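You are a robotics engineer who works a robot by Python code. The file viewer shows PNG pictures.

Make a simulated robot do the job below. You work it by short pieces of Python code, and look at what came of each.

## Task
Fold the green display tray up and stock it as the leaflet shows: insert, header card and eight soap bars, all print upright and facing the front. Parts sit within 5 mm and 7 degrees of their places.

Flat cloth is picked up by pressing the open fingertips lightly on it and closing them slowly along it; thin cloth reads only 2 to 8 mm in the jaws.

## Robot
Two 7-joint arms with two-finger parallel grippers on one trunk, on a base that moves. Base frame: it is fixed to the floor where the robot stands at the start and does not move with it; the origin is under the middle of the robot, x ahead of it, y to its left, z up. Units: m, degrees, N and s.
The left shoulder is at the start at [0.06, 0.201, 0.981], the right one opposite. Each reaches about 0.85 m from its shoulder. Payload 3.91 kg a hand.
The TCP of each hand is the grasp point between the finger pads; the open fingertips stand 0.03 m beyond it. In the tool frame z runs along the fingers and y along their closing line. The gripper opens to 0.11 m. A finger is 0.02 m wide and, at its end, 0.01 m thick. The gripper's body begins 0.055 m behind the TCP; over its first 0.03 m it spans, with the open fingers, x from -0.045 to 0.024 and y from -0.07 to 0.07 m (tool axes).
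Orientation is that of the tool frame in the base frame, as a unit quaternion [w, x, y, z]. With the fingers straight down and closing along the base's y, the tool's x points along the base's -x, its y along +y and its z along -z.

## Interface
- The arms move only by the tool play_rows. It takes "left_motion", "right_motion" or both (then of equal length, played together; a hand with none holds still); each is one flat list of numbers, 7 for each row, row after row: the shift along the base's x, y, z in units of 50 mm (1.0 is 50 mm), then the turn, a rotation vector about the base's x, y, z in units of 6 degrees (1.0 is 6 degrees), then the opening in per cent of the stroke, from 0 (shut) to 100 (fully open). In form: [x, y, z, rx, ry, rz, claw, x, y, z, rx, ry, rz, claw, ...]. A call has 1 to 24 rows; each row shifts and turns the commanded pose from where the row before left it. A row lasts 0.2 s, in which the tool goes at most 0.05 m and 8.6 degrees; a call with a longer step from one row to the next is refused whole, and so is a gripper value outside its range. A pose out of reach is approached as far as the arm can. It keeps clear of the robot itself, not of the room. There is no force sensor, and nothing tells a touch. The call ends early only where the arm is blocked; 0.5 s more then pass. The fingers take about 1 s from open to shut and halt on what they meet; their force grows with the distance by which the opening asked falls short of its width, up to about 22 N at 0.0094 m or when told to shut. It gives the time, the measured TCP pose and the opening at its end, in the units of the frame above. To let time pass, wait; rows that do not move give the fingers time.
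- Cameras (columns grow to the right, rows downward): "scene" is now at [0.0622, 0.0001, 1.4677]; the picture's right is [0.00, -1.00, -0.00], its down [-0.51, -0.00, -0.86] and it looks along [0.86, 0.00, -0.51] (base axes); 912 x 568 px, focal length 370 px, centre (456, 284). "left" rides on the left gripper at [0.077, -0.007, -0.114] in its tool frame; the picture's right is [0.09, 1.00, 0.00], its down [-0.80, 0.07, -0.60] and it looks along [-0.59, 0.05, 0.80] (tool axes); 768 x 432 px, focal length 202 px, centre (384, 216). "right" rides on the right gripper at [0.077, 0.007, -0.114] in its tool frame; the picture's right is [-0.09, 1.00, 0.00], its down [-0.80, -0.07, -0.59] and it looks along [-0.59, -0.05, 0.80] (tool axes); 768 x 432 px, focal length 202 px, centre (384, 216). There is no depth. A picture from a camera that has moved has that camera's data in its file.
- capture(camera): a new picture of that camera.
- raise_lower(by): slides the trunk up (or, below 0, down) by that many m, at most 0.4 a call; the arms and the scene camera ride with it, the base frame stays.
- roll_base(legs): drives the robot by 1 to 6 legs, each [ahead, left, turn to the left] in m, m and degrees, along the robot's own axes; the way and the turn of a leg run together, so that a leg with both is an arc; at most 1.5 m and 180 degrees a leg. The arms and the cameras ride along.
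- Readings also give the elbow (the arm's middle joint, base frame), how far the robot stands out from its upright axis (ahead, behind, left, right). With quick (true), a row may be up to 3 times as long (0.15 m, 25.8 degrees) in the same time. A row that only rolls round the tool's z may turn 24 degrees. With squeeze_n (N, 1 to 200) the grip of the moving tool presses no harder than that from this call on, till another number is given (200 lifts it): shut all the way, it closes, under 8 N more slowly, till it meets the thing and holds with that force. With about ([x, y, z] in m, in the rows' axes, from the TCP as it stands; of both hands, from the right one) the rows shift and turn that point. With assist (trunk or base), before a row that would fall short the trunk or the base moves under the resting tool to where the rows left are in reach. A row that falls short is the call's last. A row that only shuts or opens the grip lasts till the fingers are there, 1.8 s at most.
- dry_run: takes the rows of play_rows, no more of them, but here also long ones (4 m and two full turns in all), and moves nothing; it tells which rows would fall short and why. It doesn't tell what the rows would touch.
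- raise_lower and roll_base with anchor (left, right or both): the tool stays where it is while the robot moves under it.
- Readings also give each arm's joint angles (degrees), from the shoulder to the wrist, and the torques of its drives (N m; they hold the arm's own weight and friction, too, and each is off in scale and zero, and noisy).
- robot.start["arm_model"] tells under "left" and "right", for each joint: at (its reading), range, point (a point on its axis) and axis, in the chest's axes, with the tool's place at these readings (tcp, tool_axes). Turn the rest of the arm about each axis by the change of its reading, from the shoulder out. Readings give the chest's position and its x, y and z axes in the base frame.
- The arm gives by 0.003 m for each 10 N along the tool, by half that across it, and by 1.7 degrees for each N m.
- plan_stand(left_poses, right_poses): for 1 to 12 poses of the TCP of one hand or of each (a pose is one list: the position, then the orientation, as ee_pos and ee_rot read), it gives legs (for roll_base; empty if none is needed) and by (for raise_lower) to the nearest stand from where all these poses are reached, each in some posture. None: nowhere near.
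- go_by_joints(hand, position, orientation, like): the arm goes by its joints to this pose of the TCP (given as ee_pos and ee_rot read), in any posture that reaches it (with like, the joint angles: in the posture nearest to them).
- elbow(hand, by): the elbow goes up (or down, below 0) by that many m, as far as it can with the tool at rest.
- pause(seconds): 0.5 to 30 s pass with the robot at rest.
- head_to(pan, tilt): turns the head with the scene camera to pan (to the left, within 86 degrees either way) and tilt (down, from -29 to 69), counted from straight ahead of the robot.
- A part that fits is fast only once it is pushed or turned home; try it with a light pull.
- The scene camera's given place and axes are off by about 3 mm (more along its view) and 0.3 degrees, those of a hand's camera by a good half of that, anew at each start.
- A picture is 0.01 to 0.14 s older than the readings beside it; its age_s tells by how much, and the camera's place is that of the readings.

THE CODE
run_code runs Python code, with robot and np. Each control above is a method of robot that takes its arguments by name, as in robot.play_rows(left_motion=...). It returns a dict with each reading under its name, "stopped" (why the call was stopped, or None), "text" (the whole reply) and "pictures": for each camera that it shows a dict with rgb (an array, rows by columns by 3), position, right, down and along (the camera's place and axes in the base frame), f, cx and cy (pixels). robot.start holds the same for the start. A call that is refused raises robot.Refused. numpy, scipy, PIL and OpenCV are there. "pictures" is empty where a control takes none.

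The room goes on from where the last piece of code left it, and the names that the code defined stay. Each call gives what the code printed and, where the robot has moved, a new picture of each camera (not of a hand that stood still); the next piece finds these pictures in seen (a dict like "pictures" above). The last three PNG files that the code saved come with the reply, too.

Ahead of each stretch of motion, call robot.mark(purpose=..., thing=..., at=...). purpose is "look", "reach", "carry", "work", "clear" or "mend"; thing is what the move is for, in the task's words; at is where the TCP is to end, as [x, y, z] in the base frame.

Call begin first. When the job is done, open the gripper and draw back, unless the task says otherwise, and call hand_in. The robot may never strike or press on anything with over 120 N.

Request:
begin()

```text
The code runs in /workdir/runs/start0.
time_s: 0.0
left_ee_pos: [0.4168, 0.1607, 1.1083]
left_ee_rot: [-0.001, 0.0, 1.0, 0.0]
left_grip_width: 0.1097
left_joint angles: [-26.1, 12.9, -3.4, 82.8, -17.7, 92.1, 23.3]
left_joint torques: [-2.27, -6.68, 2.22, -6.05, -0.01, 0.02, -0.04]
left_elbow: [0.127, 0.2829, 1.3055]
right_ee_pos: [0.397, -0.2015, 1.0427]
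right_ee_rot: [0.001, 0.0, 1.0, 0.0]
right_grip_width: 0.1102
right_joint angles: [-5.8, 8.3, 10.8, 97.3, -21.0, 81.1, 21.1]
right_joint torques: [-2.89, -7.02, 2.27, -6.31, 0.0, 0.0, -0.02]
right_elbow: [0.1091, -0.3101, 1.2969]
trunk travel left (down, up): [-0.425, 0.165]
robot x, y, heading: [-0.003, 0.0023, 0.1]
stands out: [0.465, 0.287, 0.356, 0.383]
chest position: [0.002, 0.0005, 0.9805]
chest axes: [[1.0, 0.0, -0.0014], [0.0, 1.0, 0.0001], [0.0014, -0.0001, 1.0]]
head pan, tilt: [0.2, 30.8]
at 0 s; pictures: scene, right, left
```

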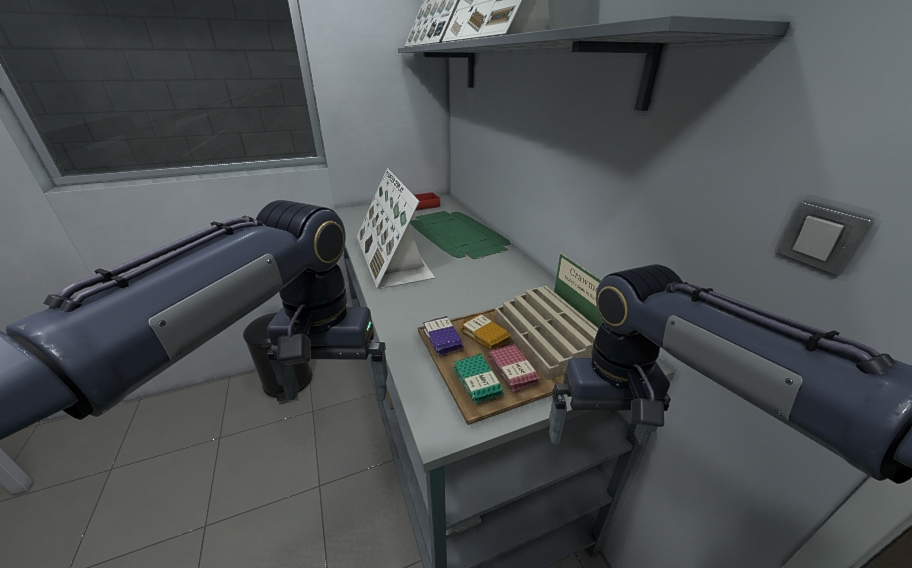

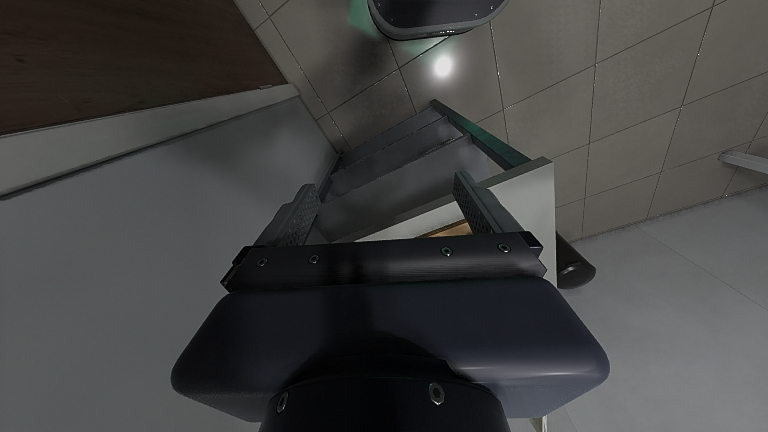

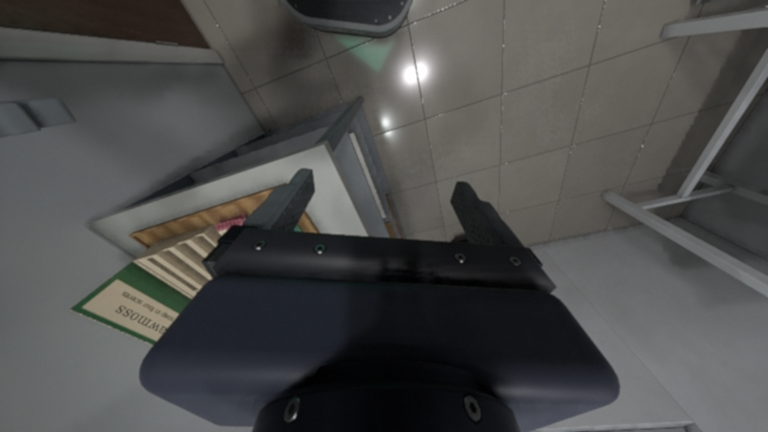

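```python
from PIL import Image
import cv2, json
print(robot.start.keys())
p=robot.start['pictures']['scene']
for k in p: 
    if k!='rgb': print(k,p[k])
def crop(pic,x0,y0,x1,y1,s,name):
    im=Image.fromarray(pic['rgb'] if isinstance(pic,dict) else pic).crop((x0,y0,x1,y1))
    im=im.resize((int((x1-x0)*s),int((y1-y0)*s)),Image.BICUBIC); im.save(name); return im
crop(p,330,150,530,310,6,'a.png')
crop(p,400,240,680,480,4.5,'b.png')
print(json.dumps(robot.start['arm_model'],default=str))
print([x for x in dir(robot) if not x.startswith('_')])
```

```text
dict_keys(['stopped', 'text', 'time_s', 'left_ee_pos', 'left_ee_rot', 'left_grip_width', 'left_joint angles', 'left_joint torques', 'left_elbow', 'right_ee_pos', 'right_ee_rot', 'right_grip_width', 'right_joint angles', 'right_joint torques', 'right_elbow', 'trunk travel left (down, up)', 'robot x, y, heading', 'stands out', 'chest position', 'chest axes', 'head pan, tilt', 'pictures', 'arm_model'])
position [6.2200e-02 1.0000e-04 1.4677e+00]
right [ 2.9e-03 -1.0e+00 -1.0e-04]
down [-0.5134 -0.0014 -0.8581]
along [ 0.8581  0.0025 -0.5134]
f 370.2
cx 456.0
cy 284.0
age_s 0.047
{"left": {"at": [-26.07, 12.92, -3.39, 82.85, -17.71, 92.13, 23.27], "range": [[-129.0, 129.0], [-84.0, 118.0], [-147.0, 147.0], [2.0, 152.0], [-164.0, 164.0], [-115.0, 115.0], [-172.0, 172.0]], "point": [[0.0588, 0.1463, -0.1509], [0.0586, 0.2015, 0.0003], [0.0788, 0.2261, 0.0966], [0.126, 0.2833, 0.3212], [0.2177, 0.2439, 0.3251], [0.4124, 0.1601, 0.3334], [0.4126, 0.1601, 0.2634]], "axis": [[-0.0013, 0.343, 0.9393], [0.44, 0.8437, -0.3075], [-0.1995, -0.242, -0.9496], [0.3874, 0.8706, -0.3033], [-0.9179, 0.3948, -0.039], [0.3951, 0.9186, 0.0007], [-0.0019, 0.0, 1.0]], "slides": [false, false, false, false, false, false, false], "tcp": [0.4128, 0.1601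, 0.1284], "tool_axes": [[-1.0, 0.0001, -0.0019], [0.0001, 1.0, 0.0], [0.0019, 0.0, -1.0]]}, "right": {"at": [-5.79, 8.28, 10.85, 97.32, -21.01, 81.12, 21.1], "range": [[-129.0, 129.0], [-84.0, 118.0], [-147.0, 147.0], [2.0, 152.0], [-164.0, 164.0], [-115.0, 115.0], [-172.0, 172.0]], "point": [[0.0588, -0.1461, -0.1509], [0.0586, -0.2013, 0.0003], [0.073, -0.2343, 0.0951], [0.1066, -0.3113, 0.3163], [0.1987, -0.2759, 0.3011], [0.3943, -0.2005, 0.2687], [0.3945, -0.2005, 0.1987]], "axis": [[0.0013, 0.3428, -0.9394], [-0.1013, 0.9346, 0.3409], [0.1419, -0.3256, 0.9348], [-0.2848, 0.891, 0.3536], [0.9222, 0.3553, -0.1525], [-0.3596, 0.9331, -0.0007], [0.002, 0.0, -1.0]], "slides": [false, false, false, false, false, false, false], "tcp": [0.3947, -0.2005, 0.0637], "tool_axes": [[-1.0, 0.0005, -0.002], [0.0005, 1.0, 0.0], [0.002, 0.0, -1.0]]}}
['Refused', 'start']
at 0 s; pictures: a.png, b.png
```

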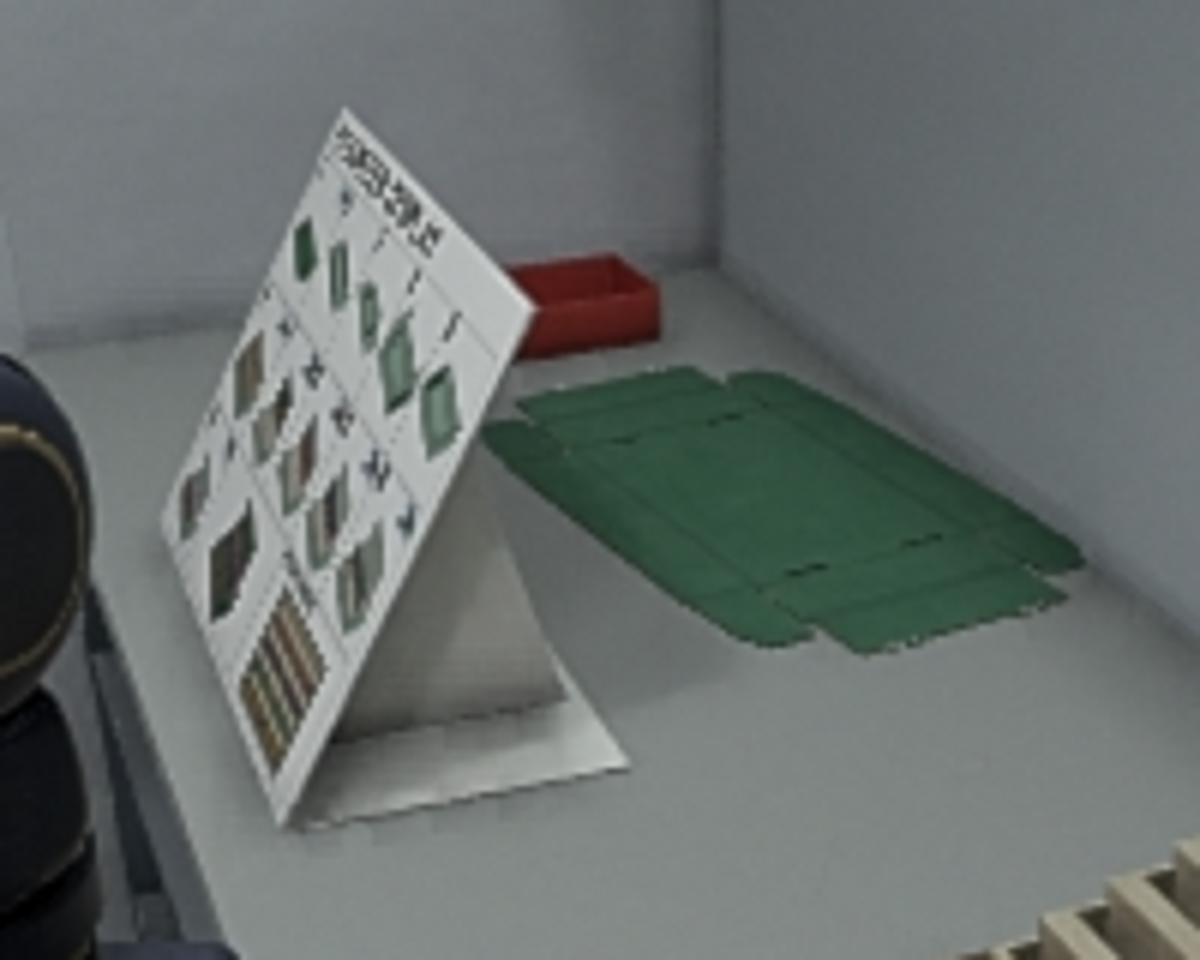

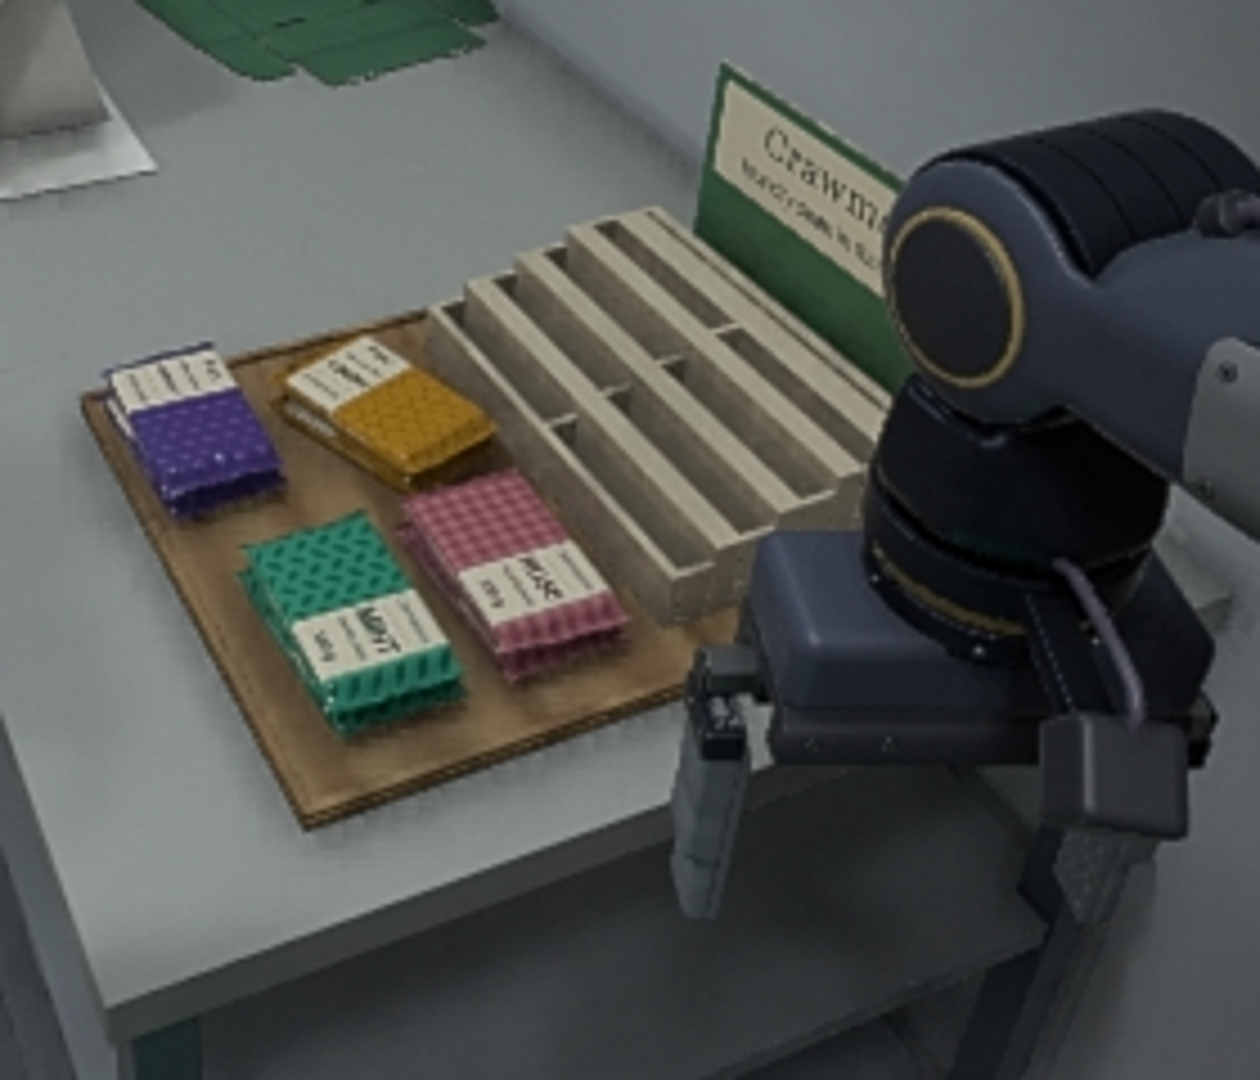

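```python
from scipy.spatial.transform import Rotation as R
np.set_printoptions(precision=4,suppress=True,linewidth=160)
def ray(p,u,v):
    d=np.array(p['along'])+np.array(p['right'])*(u-p['cx'])/p['f']+np.array(p['down'])*(v-p['cy'])/p['f']
    return np.array(p['position']),d/np.linalg.norm(d)
def onz(p,u,v,z):
    o,d=ray(p,u,v); return o+d*(z-o[2])/d[2]
def proj(p,X):
    X=np.array(X,float)-np.array(p['position']); 
    a=X@np.array(p['along'])
    return np.stack([p['cx']+p['f']*(X@np.array(p['right']))/a,p['cy']+p['f']*(X@np.array(p['down']))/a],-1)
def tri(obs):
    A=np.zeros((3,3));b=np.zeros(3)
    for p,u,v in obs:
        o,d=ray(p,u,v);M=np.eye(3)-np.outer(d,d);A+=M;b+=M@o
    X=np.linalg.solve(A,b)
    return X,[np.round(proj(p,X)-[u,v],1) for p,u,v in obs]
P0=robot.start['pictures']
print(tri([(P0['scene'],424,463),(P0['left'],327,145),(P0['right'],553,162)]))
X,_=tri([(P0['scene'],424,463),(P0['left'],327,145),(P0['right'],553,162)])
zt=X[2]
for n,(u,v) in dict(c1=(424,463),edge=(345,248),far=(334,208),farw=(450,194),w=(677,372),leaf1=(378,288),leaf2=(357,235),leafb=(435,278),bl1=(411,221),bl2=(457,258),bl3=(511,244),bl4=(458,212),tr1=(418,328),tr2=(468,424)).items():
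    print(n,onz(P0['scene'],u,v,zt))
for n,(u,v) in dict(bin=(288,398),leg=(20,490),wall=(230,376),wall2=(50,420)).items():
    print(n,onz(P0['scene'],u,v,0))
for n,(u,v) in dict(leg=(607,196),leg2=(665,32)).items():
    print(n,onz(P0['left'],u,v,0))
```

```text
(array([0.4632, 0.0597, 0.8524]), [array([-0.7,  1.6]), array([-0.9,  1.6]), array([ 0.4, -0.3])])
c1 [0.4663 0.0586 0.8524]
edge [1.3605 0.433  0.8524]
far [1.8186 0.6065 0.8524]
farw [2.0464 0.0386 0.8524]
w [ 0.695  -0.51    0.8524]
leaf1 [1.0652 0.2511 0.8524]
leaf2 [1.4863 0.4158 0.8524]
leafb [1.1293 0.0731 0.8524]
bl1 [1.6452 0.2083 0.8524]
bl2 [ 1.2764 -0.      0.8524]
bl3 [ 1.399  -0.2133  0.8524]
bl4 [ 1.7633 -0.0046  0.8524]
tr1 [0.8589 0.1051 0.8524]
tr2 [ 0.5498 -0.0223  0.8524]
bin [1.381  0.8606 0.    ]
leg [0.9051 1.7473 0.    ]
wall [1.5342 1.2376 0.    ]
wall2 [1.2425 1.9464 0.    ]
leg [0.9245 1.776  0.    ]
leg2 [0.0995 1.4033 0.    ]
at 0 s; pictures: none, as the robot has not moved
```

```python
TA=np.radians(22.0); C0=np.array([0.466,0.059])
def T2W(s,d): return C0+s*np.array([np.cos(TA),np.sin(TA)])+d*np.array([np.sin(TA),-np.cos(TA)])
def leg_to(cur,tgt):
    # cur,tgt: x,y,heading deg -> constant twist leg
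    th=np.radians(cur[2]); dth=np.radians(tgt[2]-cur[2])
    dp=np.array(tgt[:2])-np.array(cur[:2])
    dl=np.array([[np.cos(th),np.sin(th)],[-np.sin(th),np.cos(th)]])@dp
    if abs(dth)<1e-6: v=dl
    else:
        V=np.array([[np.sin(dth),-(1-np.cos(dth))],[1-np.cos(dth),np.sin(dth)]])/dth
        v=np.linalg.solve(V,dl)
    return [float(v[0]),float(v[1]),float(np.degrees(dth))]
cur=robot.start['robot x, y, heading']
w1=[*T2W(-0.12,-0.55),-20]; w2=[*T2W(0.76,-0.52),-68]
legs=[leg_to(cur,w1),leg_to(w1,w2)]
print(w1,w2,legs)
robot.mark(purpose="look",thing="leaflet",at=[w2[0]+0.3,w2[1]-0.32,1.108])
r=robot.roll_base(legs=legs)
print(r['text'])
```

```text
[np.float64(0.14870431107323395), np.float64(0.5239983288018237), -20] [np.float64(0.9758643008944843), np.float64(0.8258366153708225), -68] [[0.05958400342451963, 0.5428435542656633, -20.1], [0.39683806853556247, 0.8153531911402014, -48.00000000000001]]
time_s: 7.8
left_ee_pos: [1.2879, 0.5038, 1.107]
left_ee_rot: [0.0, 0.559, 0.829, 0.0]
left_grip_width: 0.1097
left_joint angles: [-26.1, 13.0, -3.4, 82.8, -17.7, 92.2, 23.2]
left_joint torques: [-2.29, -6.35, 1.96, -6.33, -0.02, 0.07, -0.03]
left_elbow: [1.2948, 0.82, 1.3019]
right_ee_pos: [0.9464, 0.386, 1.0429]
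right_ee_rot: [-0.001, 0.559, 0.829, 0.001]
right_grip_width: 0.1102
right_joint angles: [-5.8, 8.3, 10.8, 97.3, -21.0, 81.2, 21.1]
right_joint torques: [-2.75, -6.66, 2.24, -6.54, 0.0, -0.01, -0.01]
right_elbow: [0.7352, 0.6136, 1.2946]
trunk travel left (down, up): [-0.425, 0.165]
robot x, y, heading: [0.9842, 0.8288, -68.0]
stands out: [0.466, 0.287, 0.356, 0.383]
chest position: [0.9825, 0.8282, 0.9807]
chest axes: [[0.3755, -0.9268, -0.0015], [0.9268, 0.3755, 0.0001], [0.0005, -0.0014, 1.0]]
head pan, tilt: [0.2, 30.8]
cut short: leg 2
at 8 s; pictures: scene, right, left
```

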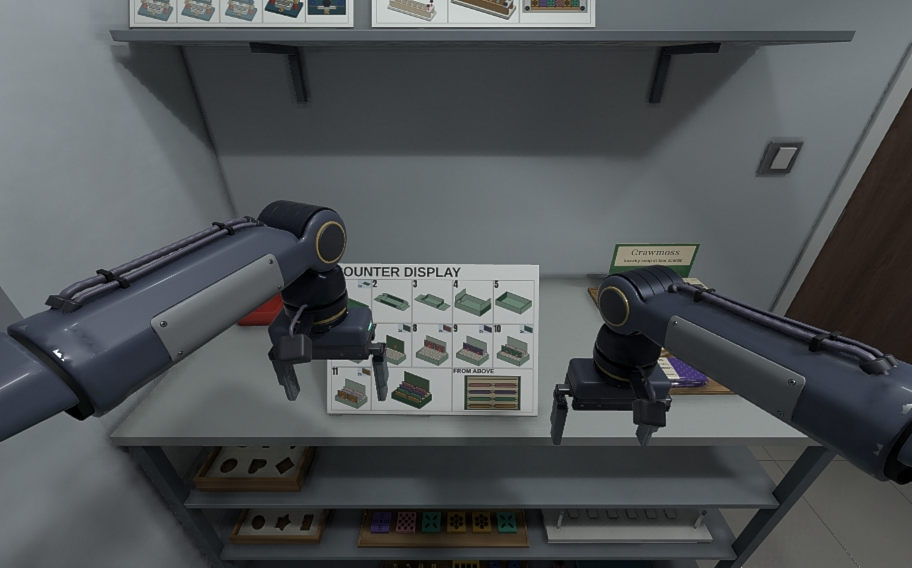

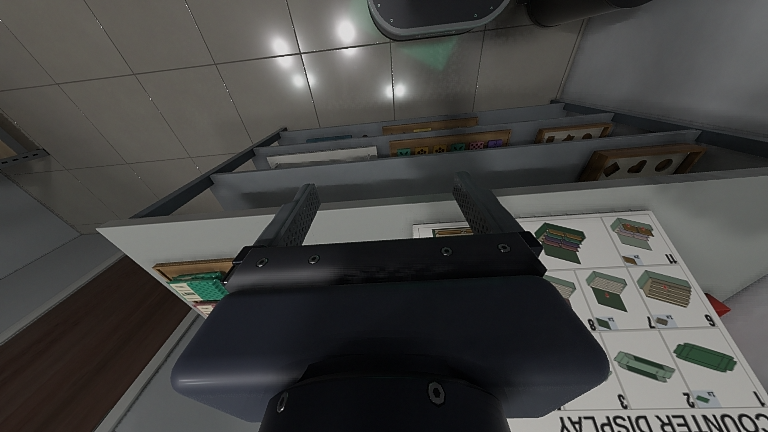

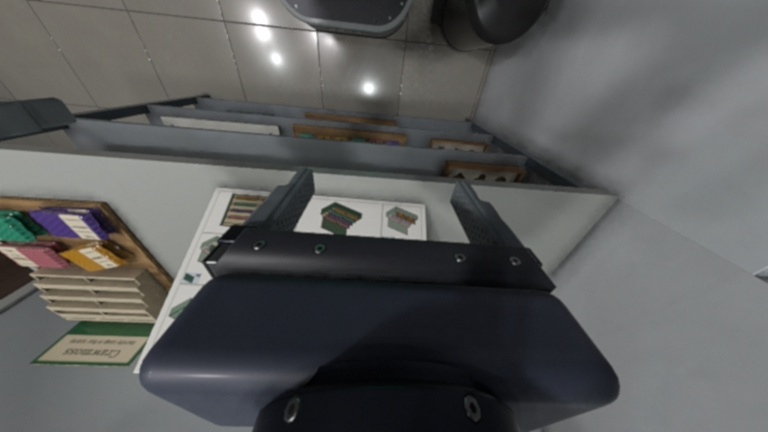

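```python
print(r['stopped'], [k for k in r])
P1=dict(seen)
crop(seen['scene'],320,255,550,425,6,'a.png')
im=crop(seen['right'],510,195,768,432,5,'b.png'); im.rotate(180).save('b.png')
```

```text
None ['stopped', 'text', 'time_s', 'left_ee_pos', 'left_ee_rot', 'left_grip_width', 'left_joint angles', 'left_joint torques', 'left_elbow', 'right_ee_pos', 'right_ee_rot', 'right_grip_width', 'right_joint angles', 'right_joint torques', 'right_elbow', 'trunk travel left (down, up)', 'robot x, y, heading', 'stands out', 'chest position', 'chest axes', 'head pan, tilt', 'cut short', 'pictures']
at 8 s; pictures: a.png, b.png
```

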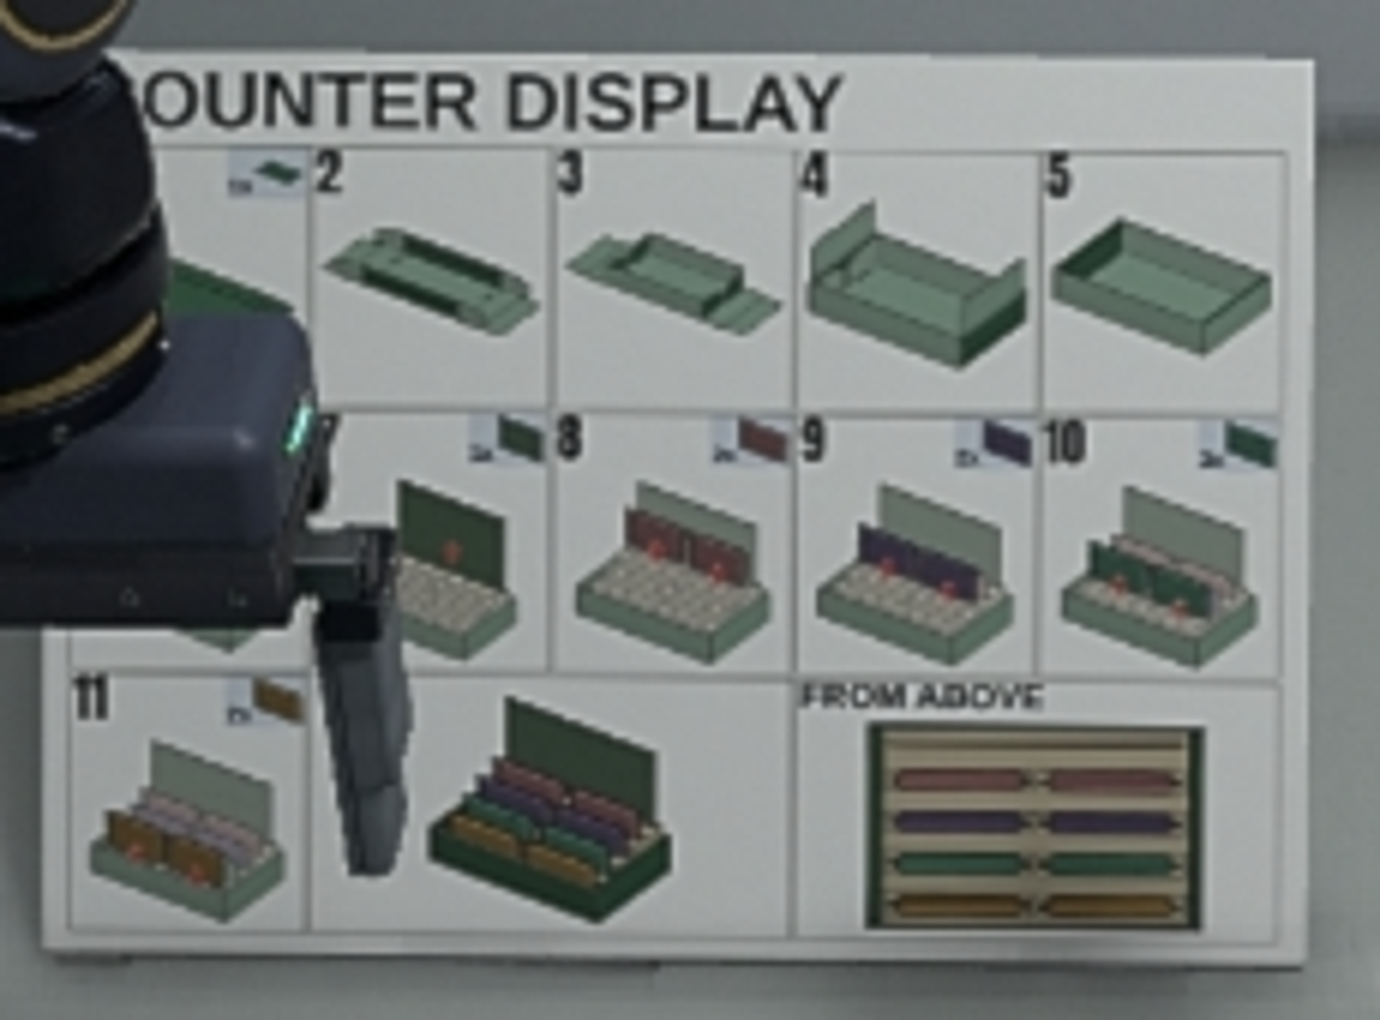

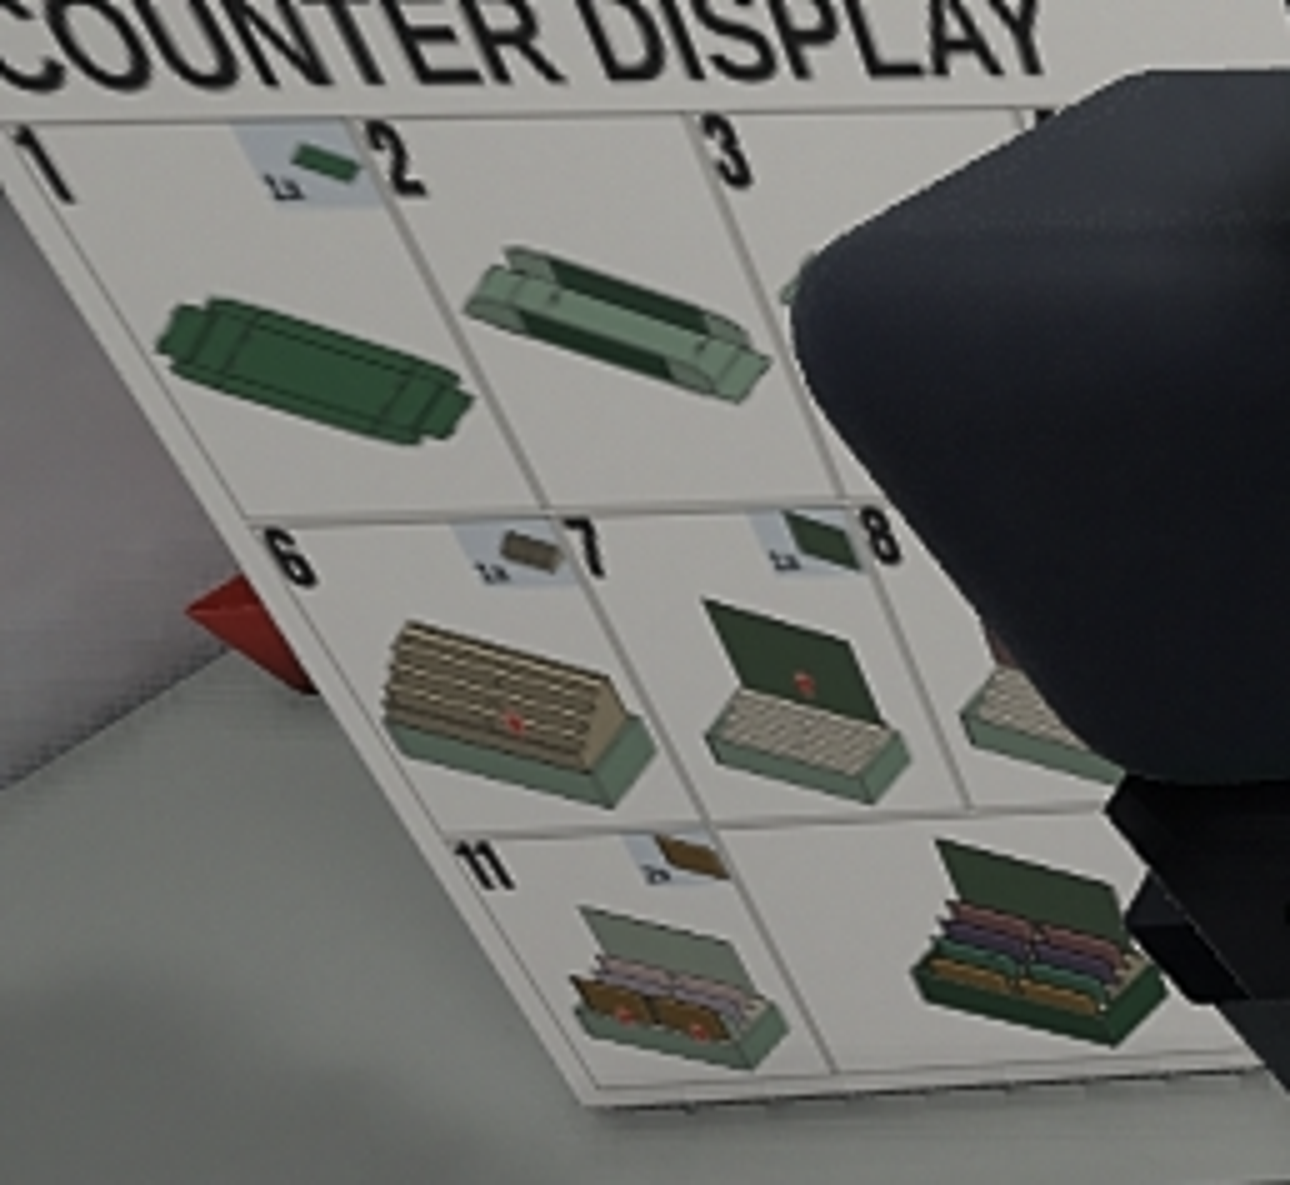

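```python
RT=R.from_euler('z',-68,degrees=True); MT=RT.as_matrix(); OT=np.array([0.466,0.059,0])
def w2t(p): return (np.array(p)-OT)@MT
def t2w(p): return np.array(p)@MT.T+OT
def picT(p):
    q=dict(p); q['position']=w2t(p['position'])
    for k in ('right','down','along'): q[k]=np.array(p[k])@MT
    return q
S0=picT(P0['scene']);S1=picT(P1['scene']);L1=picT(P1['left']);R1=picT(P1['right'])
print('corner',tri([(S0,424,463),(picT(P0['left']),327,145),(picT(P0['right']),553,162),(R1,96,228)]))
print('leaf top right',tri([(S0,419,201),(S1,539.3,265)]))
print('leaf bot right',tri([(S0,377,288),(S1,537.5,416),(R1,413,225),(L1,217,188)]))
print('leaf bot left',tri([(S0,357,236),(S1,327,413.5),(R1,651,211),(L1,426,205)]))
print('header top left',tri([(S0,560.5,254),(S1,616,244),(L1,137,364)]))
print('header top right',tri([(S1,699.5,244),(L1,33,362)]))
print('shelf',tri([(S0,398,49),(S1,110,30)]),tri([(S0,673,16),(S1,855,31)]))
print('table left corner',tri([(S1,110,437),(L1,618,195)]))
for u,v in [(545,275),(600,276),(240,325),(270,325)]: print(onz(S1,u,v,0.85))
print('bin',onz(L1,440,10,0),onz(L1,460,50,0),onz(L1,490,45,0), onz(R1,530,15,0),onz(R1,550,27,0))
print('base',[onz(L1,u,v,0.15) for u,v in [(283,0),(310,30),(385,36),(412,5)]])
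print(w2t([0.9842,0.8288,0]))
```

```text
corner (array([-0.0015, -0.0036,  0.8548]), [array([-0.5,  1.3]), array([-1.6,  1.5]), array([ 1.3, -0.3]), array([ 0.5, -0.6])])
leaf top right (array([0.1896, 0.6053, 1.1249]), [array([-0.1,  0.3]), array([-0.1, -0.5])])
leaf bot right (array([0.0393, 0.607 , 0.8644]), [array([-0.3,  0.3]), array([ 0.1, -0.3]), array([0.2, 0.1]), array([0.1, 0.3])])
leaf bot left (array([0.0438, 1.0289, 0.8654]), [array([-0.3,  1. ]), array([-0.6, -0.6]), array([1.9, 0. ]), array([-0.7,  1. ])])
header top left (array([0.4962, 0.3262, 1.0269]), [array([0.7, 0.3]), array([-2.3,  0.5]), array([-3.5,  0.9])])
header top right (array([0.4991, 0.0828, 1.0269]), [array([0.1, 0.2]), array([-0.2,  0.3])])
shelf (array([0.3629, 1.4068, 1.5177]), [array([-0. , -0.3]), array([0.3, 0.8])]) (array([0.3701, 0.0339, 1.5176]), [array([-0. ,  0.3]), array([ 0.1, -0.2])])
table left corner (array([-0.0179,  1.4111,  0.8695]), [array([0.4, 0.8]), array([0.7, 0.6])])
[0.6337 0.4702 0.85  ]
[0.6275 0.2862 0.85  ]
[0.3522 1.3627 0.85  ]
[0.3525 1.2805 0.85  ]
bin [-0.4018  1.1437  0.    ] [-0.2798  1.2704  0.    ] [-0.3096  1.4031  0.    ] [-0.3223  1.1872  0.    ] [-0.2774  1.2835  0.    ]
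base [array([-0.3494,  0.5335,  0.15  ]), array([-0.2751,  0.6222,  0.15  ]), array([-0.2836,  0.9169,  0.15  ]), array([-0.3788,  1.0091,  0.15  ])]
[-0.5196  0.7688  0.    ]
at 8 s; pictures: none, as the robot has not moved
```

```python
def rect(p,X0,X1,Y0,Y1,z,res=0.001,name=None,grid=0.05,gain=1.0):
    # top view: up = +X, left = +Y
    h=int((X1-X0)/res); w=int((Y1-Y0)/res)
    Xs=X1-(np.arange(h)+.5)*res; Ys=Y1-(np.arange(w)+.5)*res
    G=np.stack([np.repeat(Xs[:,None],w,1),np.repeat(Ys[None],h,0),np.full((h,w),z)],-1)
    uv=proj(p,G.reshape(-1,3)).reshape(h,w,2).astype(np.float32)-0.5
    im=cv2.remap(np.ascontiguousarray(p['rgb']),uv[...,0],uv[...,1],cv2.INTER_CUBIC)
    im=np.clip(im.astype(float)*gain,0,255).astype(np.uint8)
    if grid:
        for x in np.arange(np.ceil(X0/grid)*grid,X1,grid):
            yy=int((X1-x)/res); cv2.line(im,(0,yy),(12,yy),(255,255,0),1); cv2.putText(im,'%.2f'%x,(14,yy+4),0,0.4,(255,255,0),1)
            for y in np.arange(np.ceil(Y0/grid)*grid,Y1,grid):
                cv2.circle(im,(int((Y1-y)/res),yy),1,(255,255,0),-1)
        for y in np.arange(np.ceil(Y0/grid)*grid,Y1,grid):
            xx=int((Y1-y)/res); cv2.line(im,(xx,0),(xx,12),(255,255,0),1); cv2.putText(im,'%.2f'%y,(xx-14,24),0,0.4,(255,255,0),1)
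    if name: Image.fromarray(im).save(name)
    return im
rect(S0,0,0.66,0.55,1.46,0.858,0.0007,'a.png',gain=1.5)
rect(S0,-0.02,0.66,-0.02,0.62,0.858,0.0006,'b.png',gain=1.5)
```

```text
at 8 s; pictures: a.png, b.png
```

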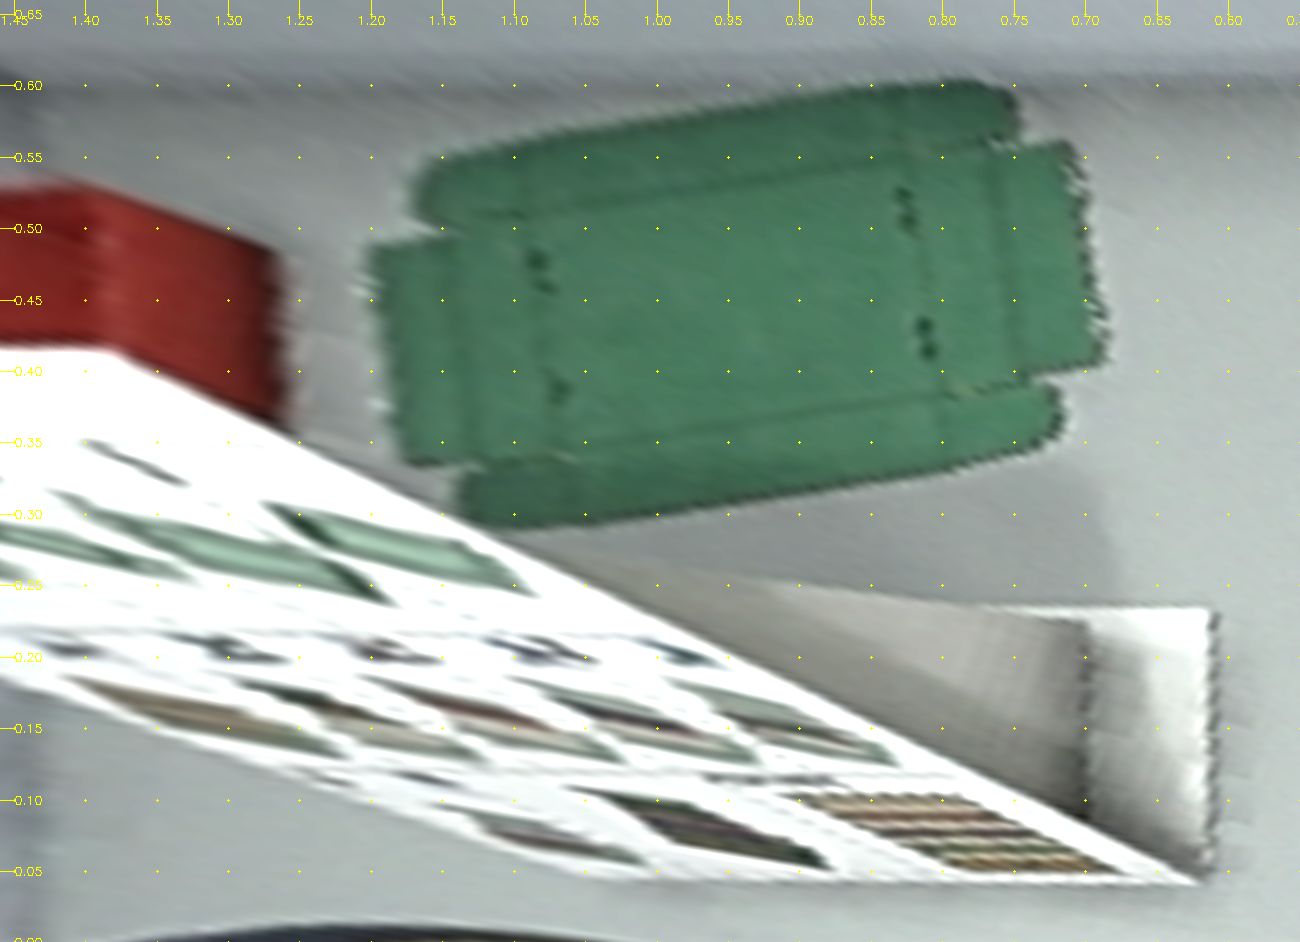

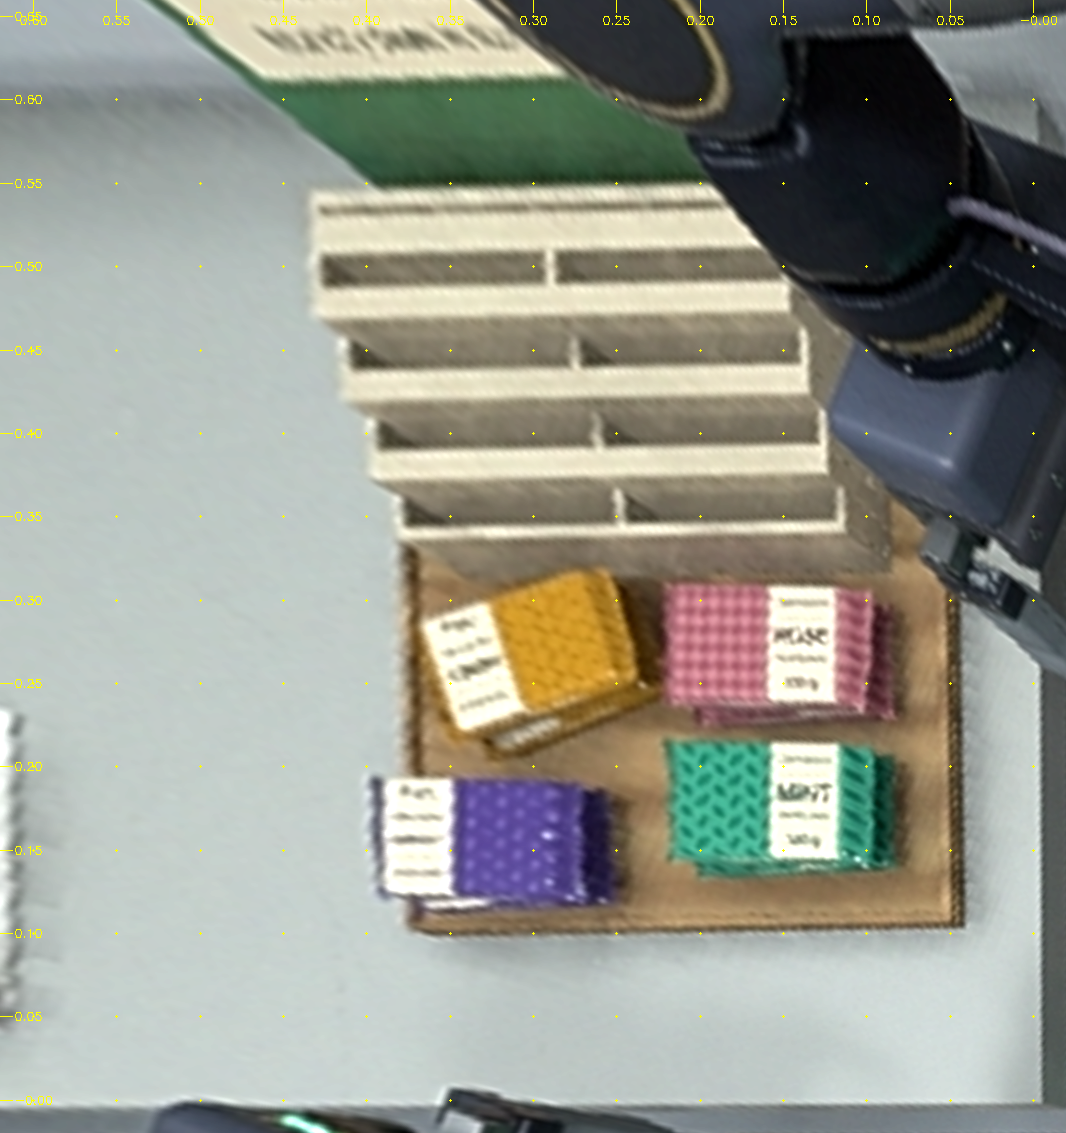

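```python
from scipy.optimize import least_squares
from scipy.spatial.transform import Slerp
AM=robot.start['arm_model']
ST=dict(r)   # latest readings
def q2R(q): return R.from_quat([q[1],q[2],q[3],q[0]])
def R2q(r_): q=r_.as_quat(); return [float(q[3]),float(q[0]),float(q[1]),float(q[2])]
def meas(h,s=None):
    s=s or ST
    return w2t(s[h+'_ee_pos']), RT.inv()*q2R(s[h+'_ee_rot'])
def chestT(s=None):
    s=s or ST
    return w2t(s['chest position']), MT.T@np.array(s['chest axes']).T
def standT(s=None):
    s=s or ST; x,y,h=s['robot x, y, heading']; p=w2t([x,y,0]); return np.array([p[0],p[1],h+68])
def fk(h,q,ch=None):
    m=AM[h]; Rm=np.eye(3); t=np.zeros(3); pts=[]; axs=[]
    for i in range(7):
        a=np.array(m['axis'][i]);a/=np.linalg.norm(a);p=np.array(m['point'][i])
        pts.append(Rm@p+t); axs.append(Rm@a)
        Ri=R.from_rotvec(a*np.radians(q[i]-m['at'][i])).as_matrix()
        t=Rm@(p-Ri@p)+t; Rm=Rm@Ri
    P=Rm@np.array(m['tcp'])+t; A=Rm@np.array(m['tool_axes']).T
    c,C=ch if ch is not None else chestT()
    return C@P+c, C@A, np.array(pts)@C.T+c, np.array(axs)@C.T
def jac(h,q,ch=None):
    P,A,pts,axs=fk(h,q,ch)
    return np.vstack([np.cross(axs,P-pts).T,axs.T])
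def ik(h,p,rot,q0=None,ch=None,it=150):
    q=np.array(q0 if q0 is not None else ST[h+'_joint angles'],float); rg=np.array(AM[h]['range'])
    for k in range(it):
        P,A,pts,axs=fk(h,q,ch)
        e=np.r_[p-P,0.25*(rot*R.from_matrix(A).inv()).as_rotvec()]
        if np.linalg.norm(e)<2e-4: break
        J=np.vstack([np.cross(axs,P-pts).T,0.25*axs.T])
        n=np.linalg.norm(e); 
        if n>0.05: e*=0.05/n
        mrg=np.minimum(q-rg[:,0],rg[:,1]-q); W=np.diag(np.clip(mrg/25,0.05,1))
        dq=W@J.T@np.linalg.solve(J@W@J.T+1e-4*np.eye(6),e)
        q=np.clip(q+np.degrees(dq),rg[:,0]+2,rg[:,1]-2)
    P,A,pts,axs=fk(h,q,ch)
    return q,np.linalg.norm(p-P),np.degrees((rot*R.from_matrix(A).inv()).magnitude()),pts
def chest_at(X,Y,z,hd=0): return np.array([X,Y,z]),R.from_euler('z',hd,degrees=True).as_matrix()
def ori(z,y=None,x=None):
    z=np.array(z,float);z/=np.linalg.norm(z)
    if y is not None:
        y=np.array(y,float);y=y-z*(y@z);y/=np.linalg.norm(y);x=np.cross(y,z)
    else:
        x=np.array(x,float);x=x-z*(x@z);x/=np.linalg.norm(x);y=np.cross(z,x)
    return R.from_matrix(np.array([x,y,z]).T)
def rx(a): return R.from_euler('x',a,degrees=True)
def ry(a): return R.from_euler('y',a,degrees=True)
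def rz(a): return R.from_euler('z',a,degrees=True)
DOWN=ori([0,0,-1],y=[0,1,0])
for h in ('left','right'):
    P,A,pts,_=fk(h,ST[h+'_joint angles']); print(P,meas(h)[0],pts[3],w2t(ST[h+'_elbow']))
n=np.array([-0.866,0,0.5]); dn=np.array([-0.5,0,-0.866])
for zc in (0.98,1.14):
  for a in (0,20,35):
    z=np.cos(np.radians(a))*np.array([0,1,0])+np.sin(np.radians(a))*dn
    for sg in (1,-1):
        o=ori(z,y=sg*n); q=None
        for Y in (0.615,1.0):
            q,e1,e2,pts=ik('right',np.array([0.118,Y,1.0]),o,q,chest_at(-0.35,0.77,zc))
            print(zc,a,sg,Y,q.round(),round(e1,3),round(e2,1),pts[3],o.as_matrix()[:,0])
```

```text
[-0.1068  0.9273  1.1084] [-0.1045  0.9287  1.107 ] [-0.3931  1.0502  1.3017] [-0.3951  1.0535  1.3019]
[-0.1249  0.5667  1.0437] [-0.1232  0.5679  1.0429] [-0.4122  0.4559  1.2968] [-0.4134  0.4574  1.2946]
0.98 0 1 0.615 [  25.   36.    9.   95.   59.   87. -102.] 0.0 0.0 [-0.1132  0.395   1.209 ] [-0.5    0.    -0.866]
0.98 0 1 1.0 [ -12.   58.   24.   88.   87.   42. -113.] 0.0 0.0 [-0.01    0.5649  1.1675] [-0.5    0.    -0.866]
0.98 0 -1 0.615 [18. 36. -2. 95. 63. 91. 76.] 0.0 0.0 [-0.1046  0.4181  1.2184] [0.5   0.    0.866]
0.98 0 -1 1.0 [-18.  57.  15.  88.  93.  48.  67.] 0.0 0.0 [-0.0237  0.5882  1.1857] [0.5   0.    0.866]
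0.98 20 1 0.615 [ 23.  34.  14.  86.  40.  86. -89.] 0.0 0.0 [-0.1165  0.4018  1.2166] [-0.4699 -0.342  -0.8138]
0.98 20 1 1.0 [-17.  56.  22.  76.  50.  45. -74.] 0.0 0.0 [-0.022   0.5805  1.1841] [-0.4699 -0.342  -0.8138]
0.98 20 -1 0.615 [12. 34. -3. 86. 47. 91. 86.] 0.0 0.0 [-0.1076  0.4369  1.2315] [0.4699 0.342  0.8138]
0.98 20 -1 1.0 [-25.  55.   8.  77.  62.  51. 100.] 0.0 0.0 [-0.0409  0.6091  1.2037] [0.4699 0.342  0.8138]
0.98 35 1 0.615 [ 20.  35.  17.  80.  26.  89. -80.] 0.0 0.0 [-0.1103  0.4121  1.2189] [-0.4096 -0.5736 -0.7094]
0.98 35 1 1.0 [-21.  59.  21.  64.  28.  57. -54.] 0.0 0.0 [-0.0228  0.6061  1.1821] [-0.4096 -0.5736 -0.7094]
0.98 35 -1 0.615 [ 6. 34. -4. 80. 35. 93. 93.] 0.0 0.0 [-0.1043  0.4531  1.237 ] [0.4096 0.5736 0.7094]
0.98 35 -1 1.0 [-29.  57.   5.  64.  44.  62. 119.] 0.0 0.0 [-0.0446  0.6359  1.2013] [0.4096 0.5736 0.7094]
1.14 0 1 0.615 [  36.   58.   16.   90.   48.   78. -114.] 0.0 0.0 [-0.0601  0.3472  1.2484] [-0.5    0.    -0.866]
1.14 0 1 1.0 [   2.   83.   35.   83.   74.   37. -127.] 0.0 0.0 [0.0442 0.5468 1.1741] [-0.5    0.    -0.866]
1.14 0 -1 0.615 [27. 57.  2. 90. 57. 85. 60.] 0.0 0.0 [-0.0384  0.385   1.2688] [0.5   0.    0.866]
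1.14 0 -1 1.0 [-7. 79. 22. 83. 87. 47. 50.] 0.0 0.0 [0.0378 0.584  1.2154] [0.5   0.    0.866]
1.14 20 1 0.615 [  33.   54.   19.   86.   30.   74. -101.] 0.0 0.0 [-0.0624  0.3618  1.2781] [-0.4699 -0.342  -0.8138]
1.14 20 1 1.0 [ -6.  76.  29.  77.  44.  37. -91.] 0.0 0.0 [0.0346 0.5733 1.2297] [-0.4699 -0.342  -0.8138]
1.14 20 -1 0.615 [20. 52. -1. 86. 43. 81. 70.] 0.0 0.0 [-0.0411  0.412   1.3047] [0.4699 0.342  0.8138]
1.14 20 -1 1.0 [-15.  73.  14.  77.  63.  45.  80.] 0.0 0.0 [0.0198 0.6127 1.2648] [0.4699 0.342  0.8138]
1.14 35 1 0.615 [ 28.  51.  20.  84.  17.  74. -91.] 0.0 0.0 [-0.0581  0.3801  1.296 ] [-0.4096 -0.5736 -0.7094]
1.14 35 1 1.0 [-13.  74.  25.  68.  25.  46. -68.] 0.0 0.0 [0.0249 0.6058 1.2537] [-0.4096 -0.5736 -0.7094]
1.14 35 -1 0.615 [14. 50. -2. 84. 32. 79. 78.] 0.0 0.0 [-0.0413  0.4356  1.3246] [0.4096 0.5736 0.7094]
1.14 35 -1 1.0 [-22.  71.   8.  68.  45.  51. 102.] 0.0 0.0 [0.0055 0.6446 1.2831] [0.4096 0.5736 0.7094]
at 8 s; pictures: none, as the robot has not moved
```

```python
crop(P1['right'],230,150,560,300,4,'a.png')
crop(P1['right'],250,0,640,200,3.5,'b.png')
crop(P0['scene'],255,300,405,410,8,'c.png')
print('leg foot', tri([(picT(P0['left']),362,98),(picT(P0['right']),434,99),(R1,284,128),(L1,207,96)]))
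print('base front', tri([(R1,424,37),(L1,316,30)]))
```

```text
leg foot (array([ 0.0161,  0.0067, -0.0124]), [array([-0.7, -0.5]), array([0.2, 0.8]), array([-0.4,  0.3]), array([ 0.2, -1. ])])
base front (array([-0.2616,  0.699 ,  0.3579]), [array([-0. ,  1.1]), array([-0.1, -1.1])])
at 8 s; pictures: a.png, b.png, c.png
```

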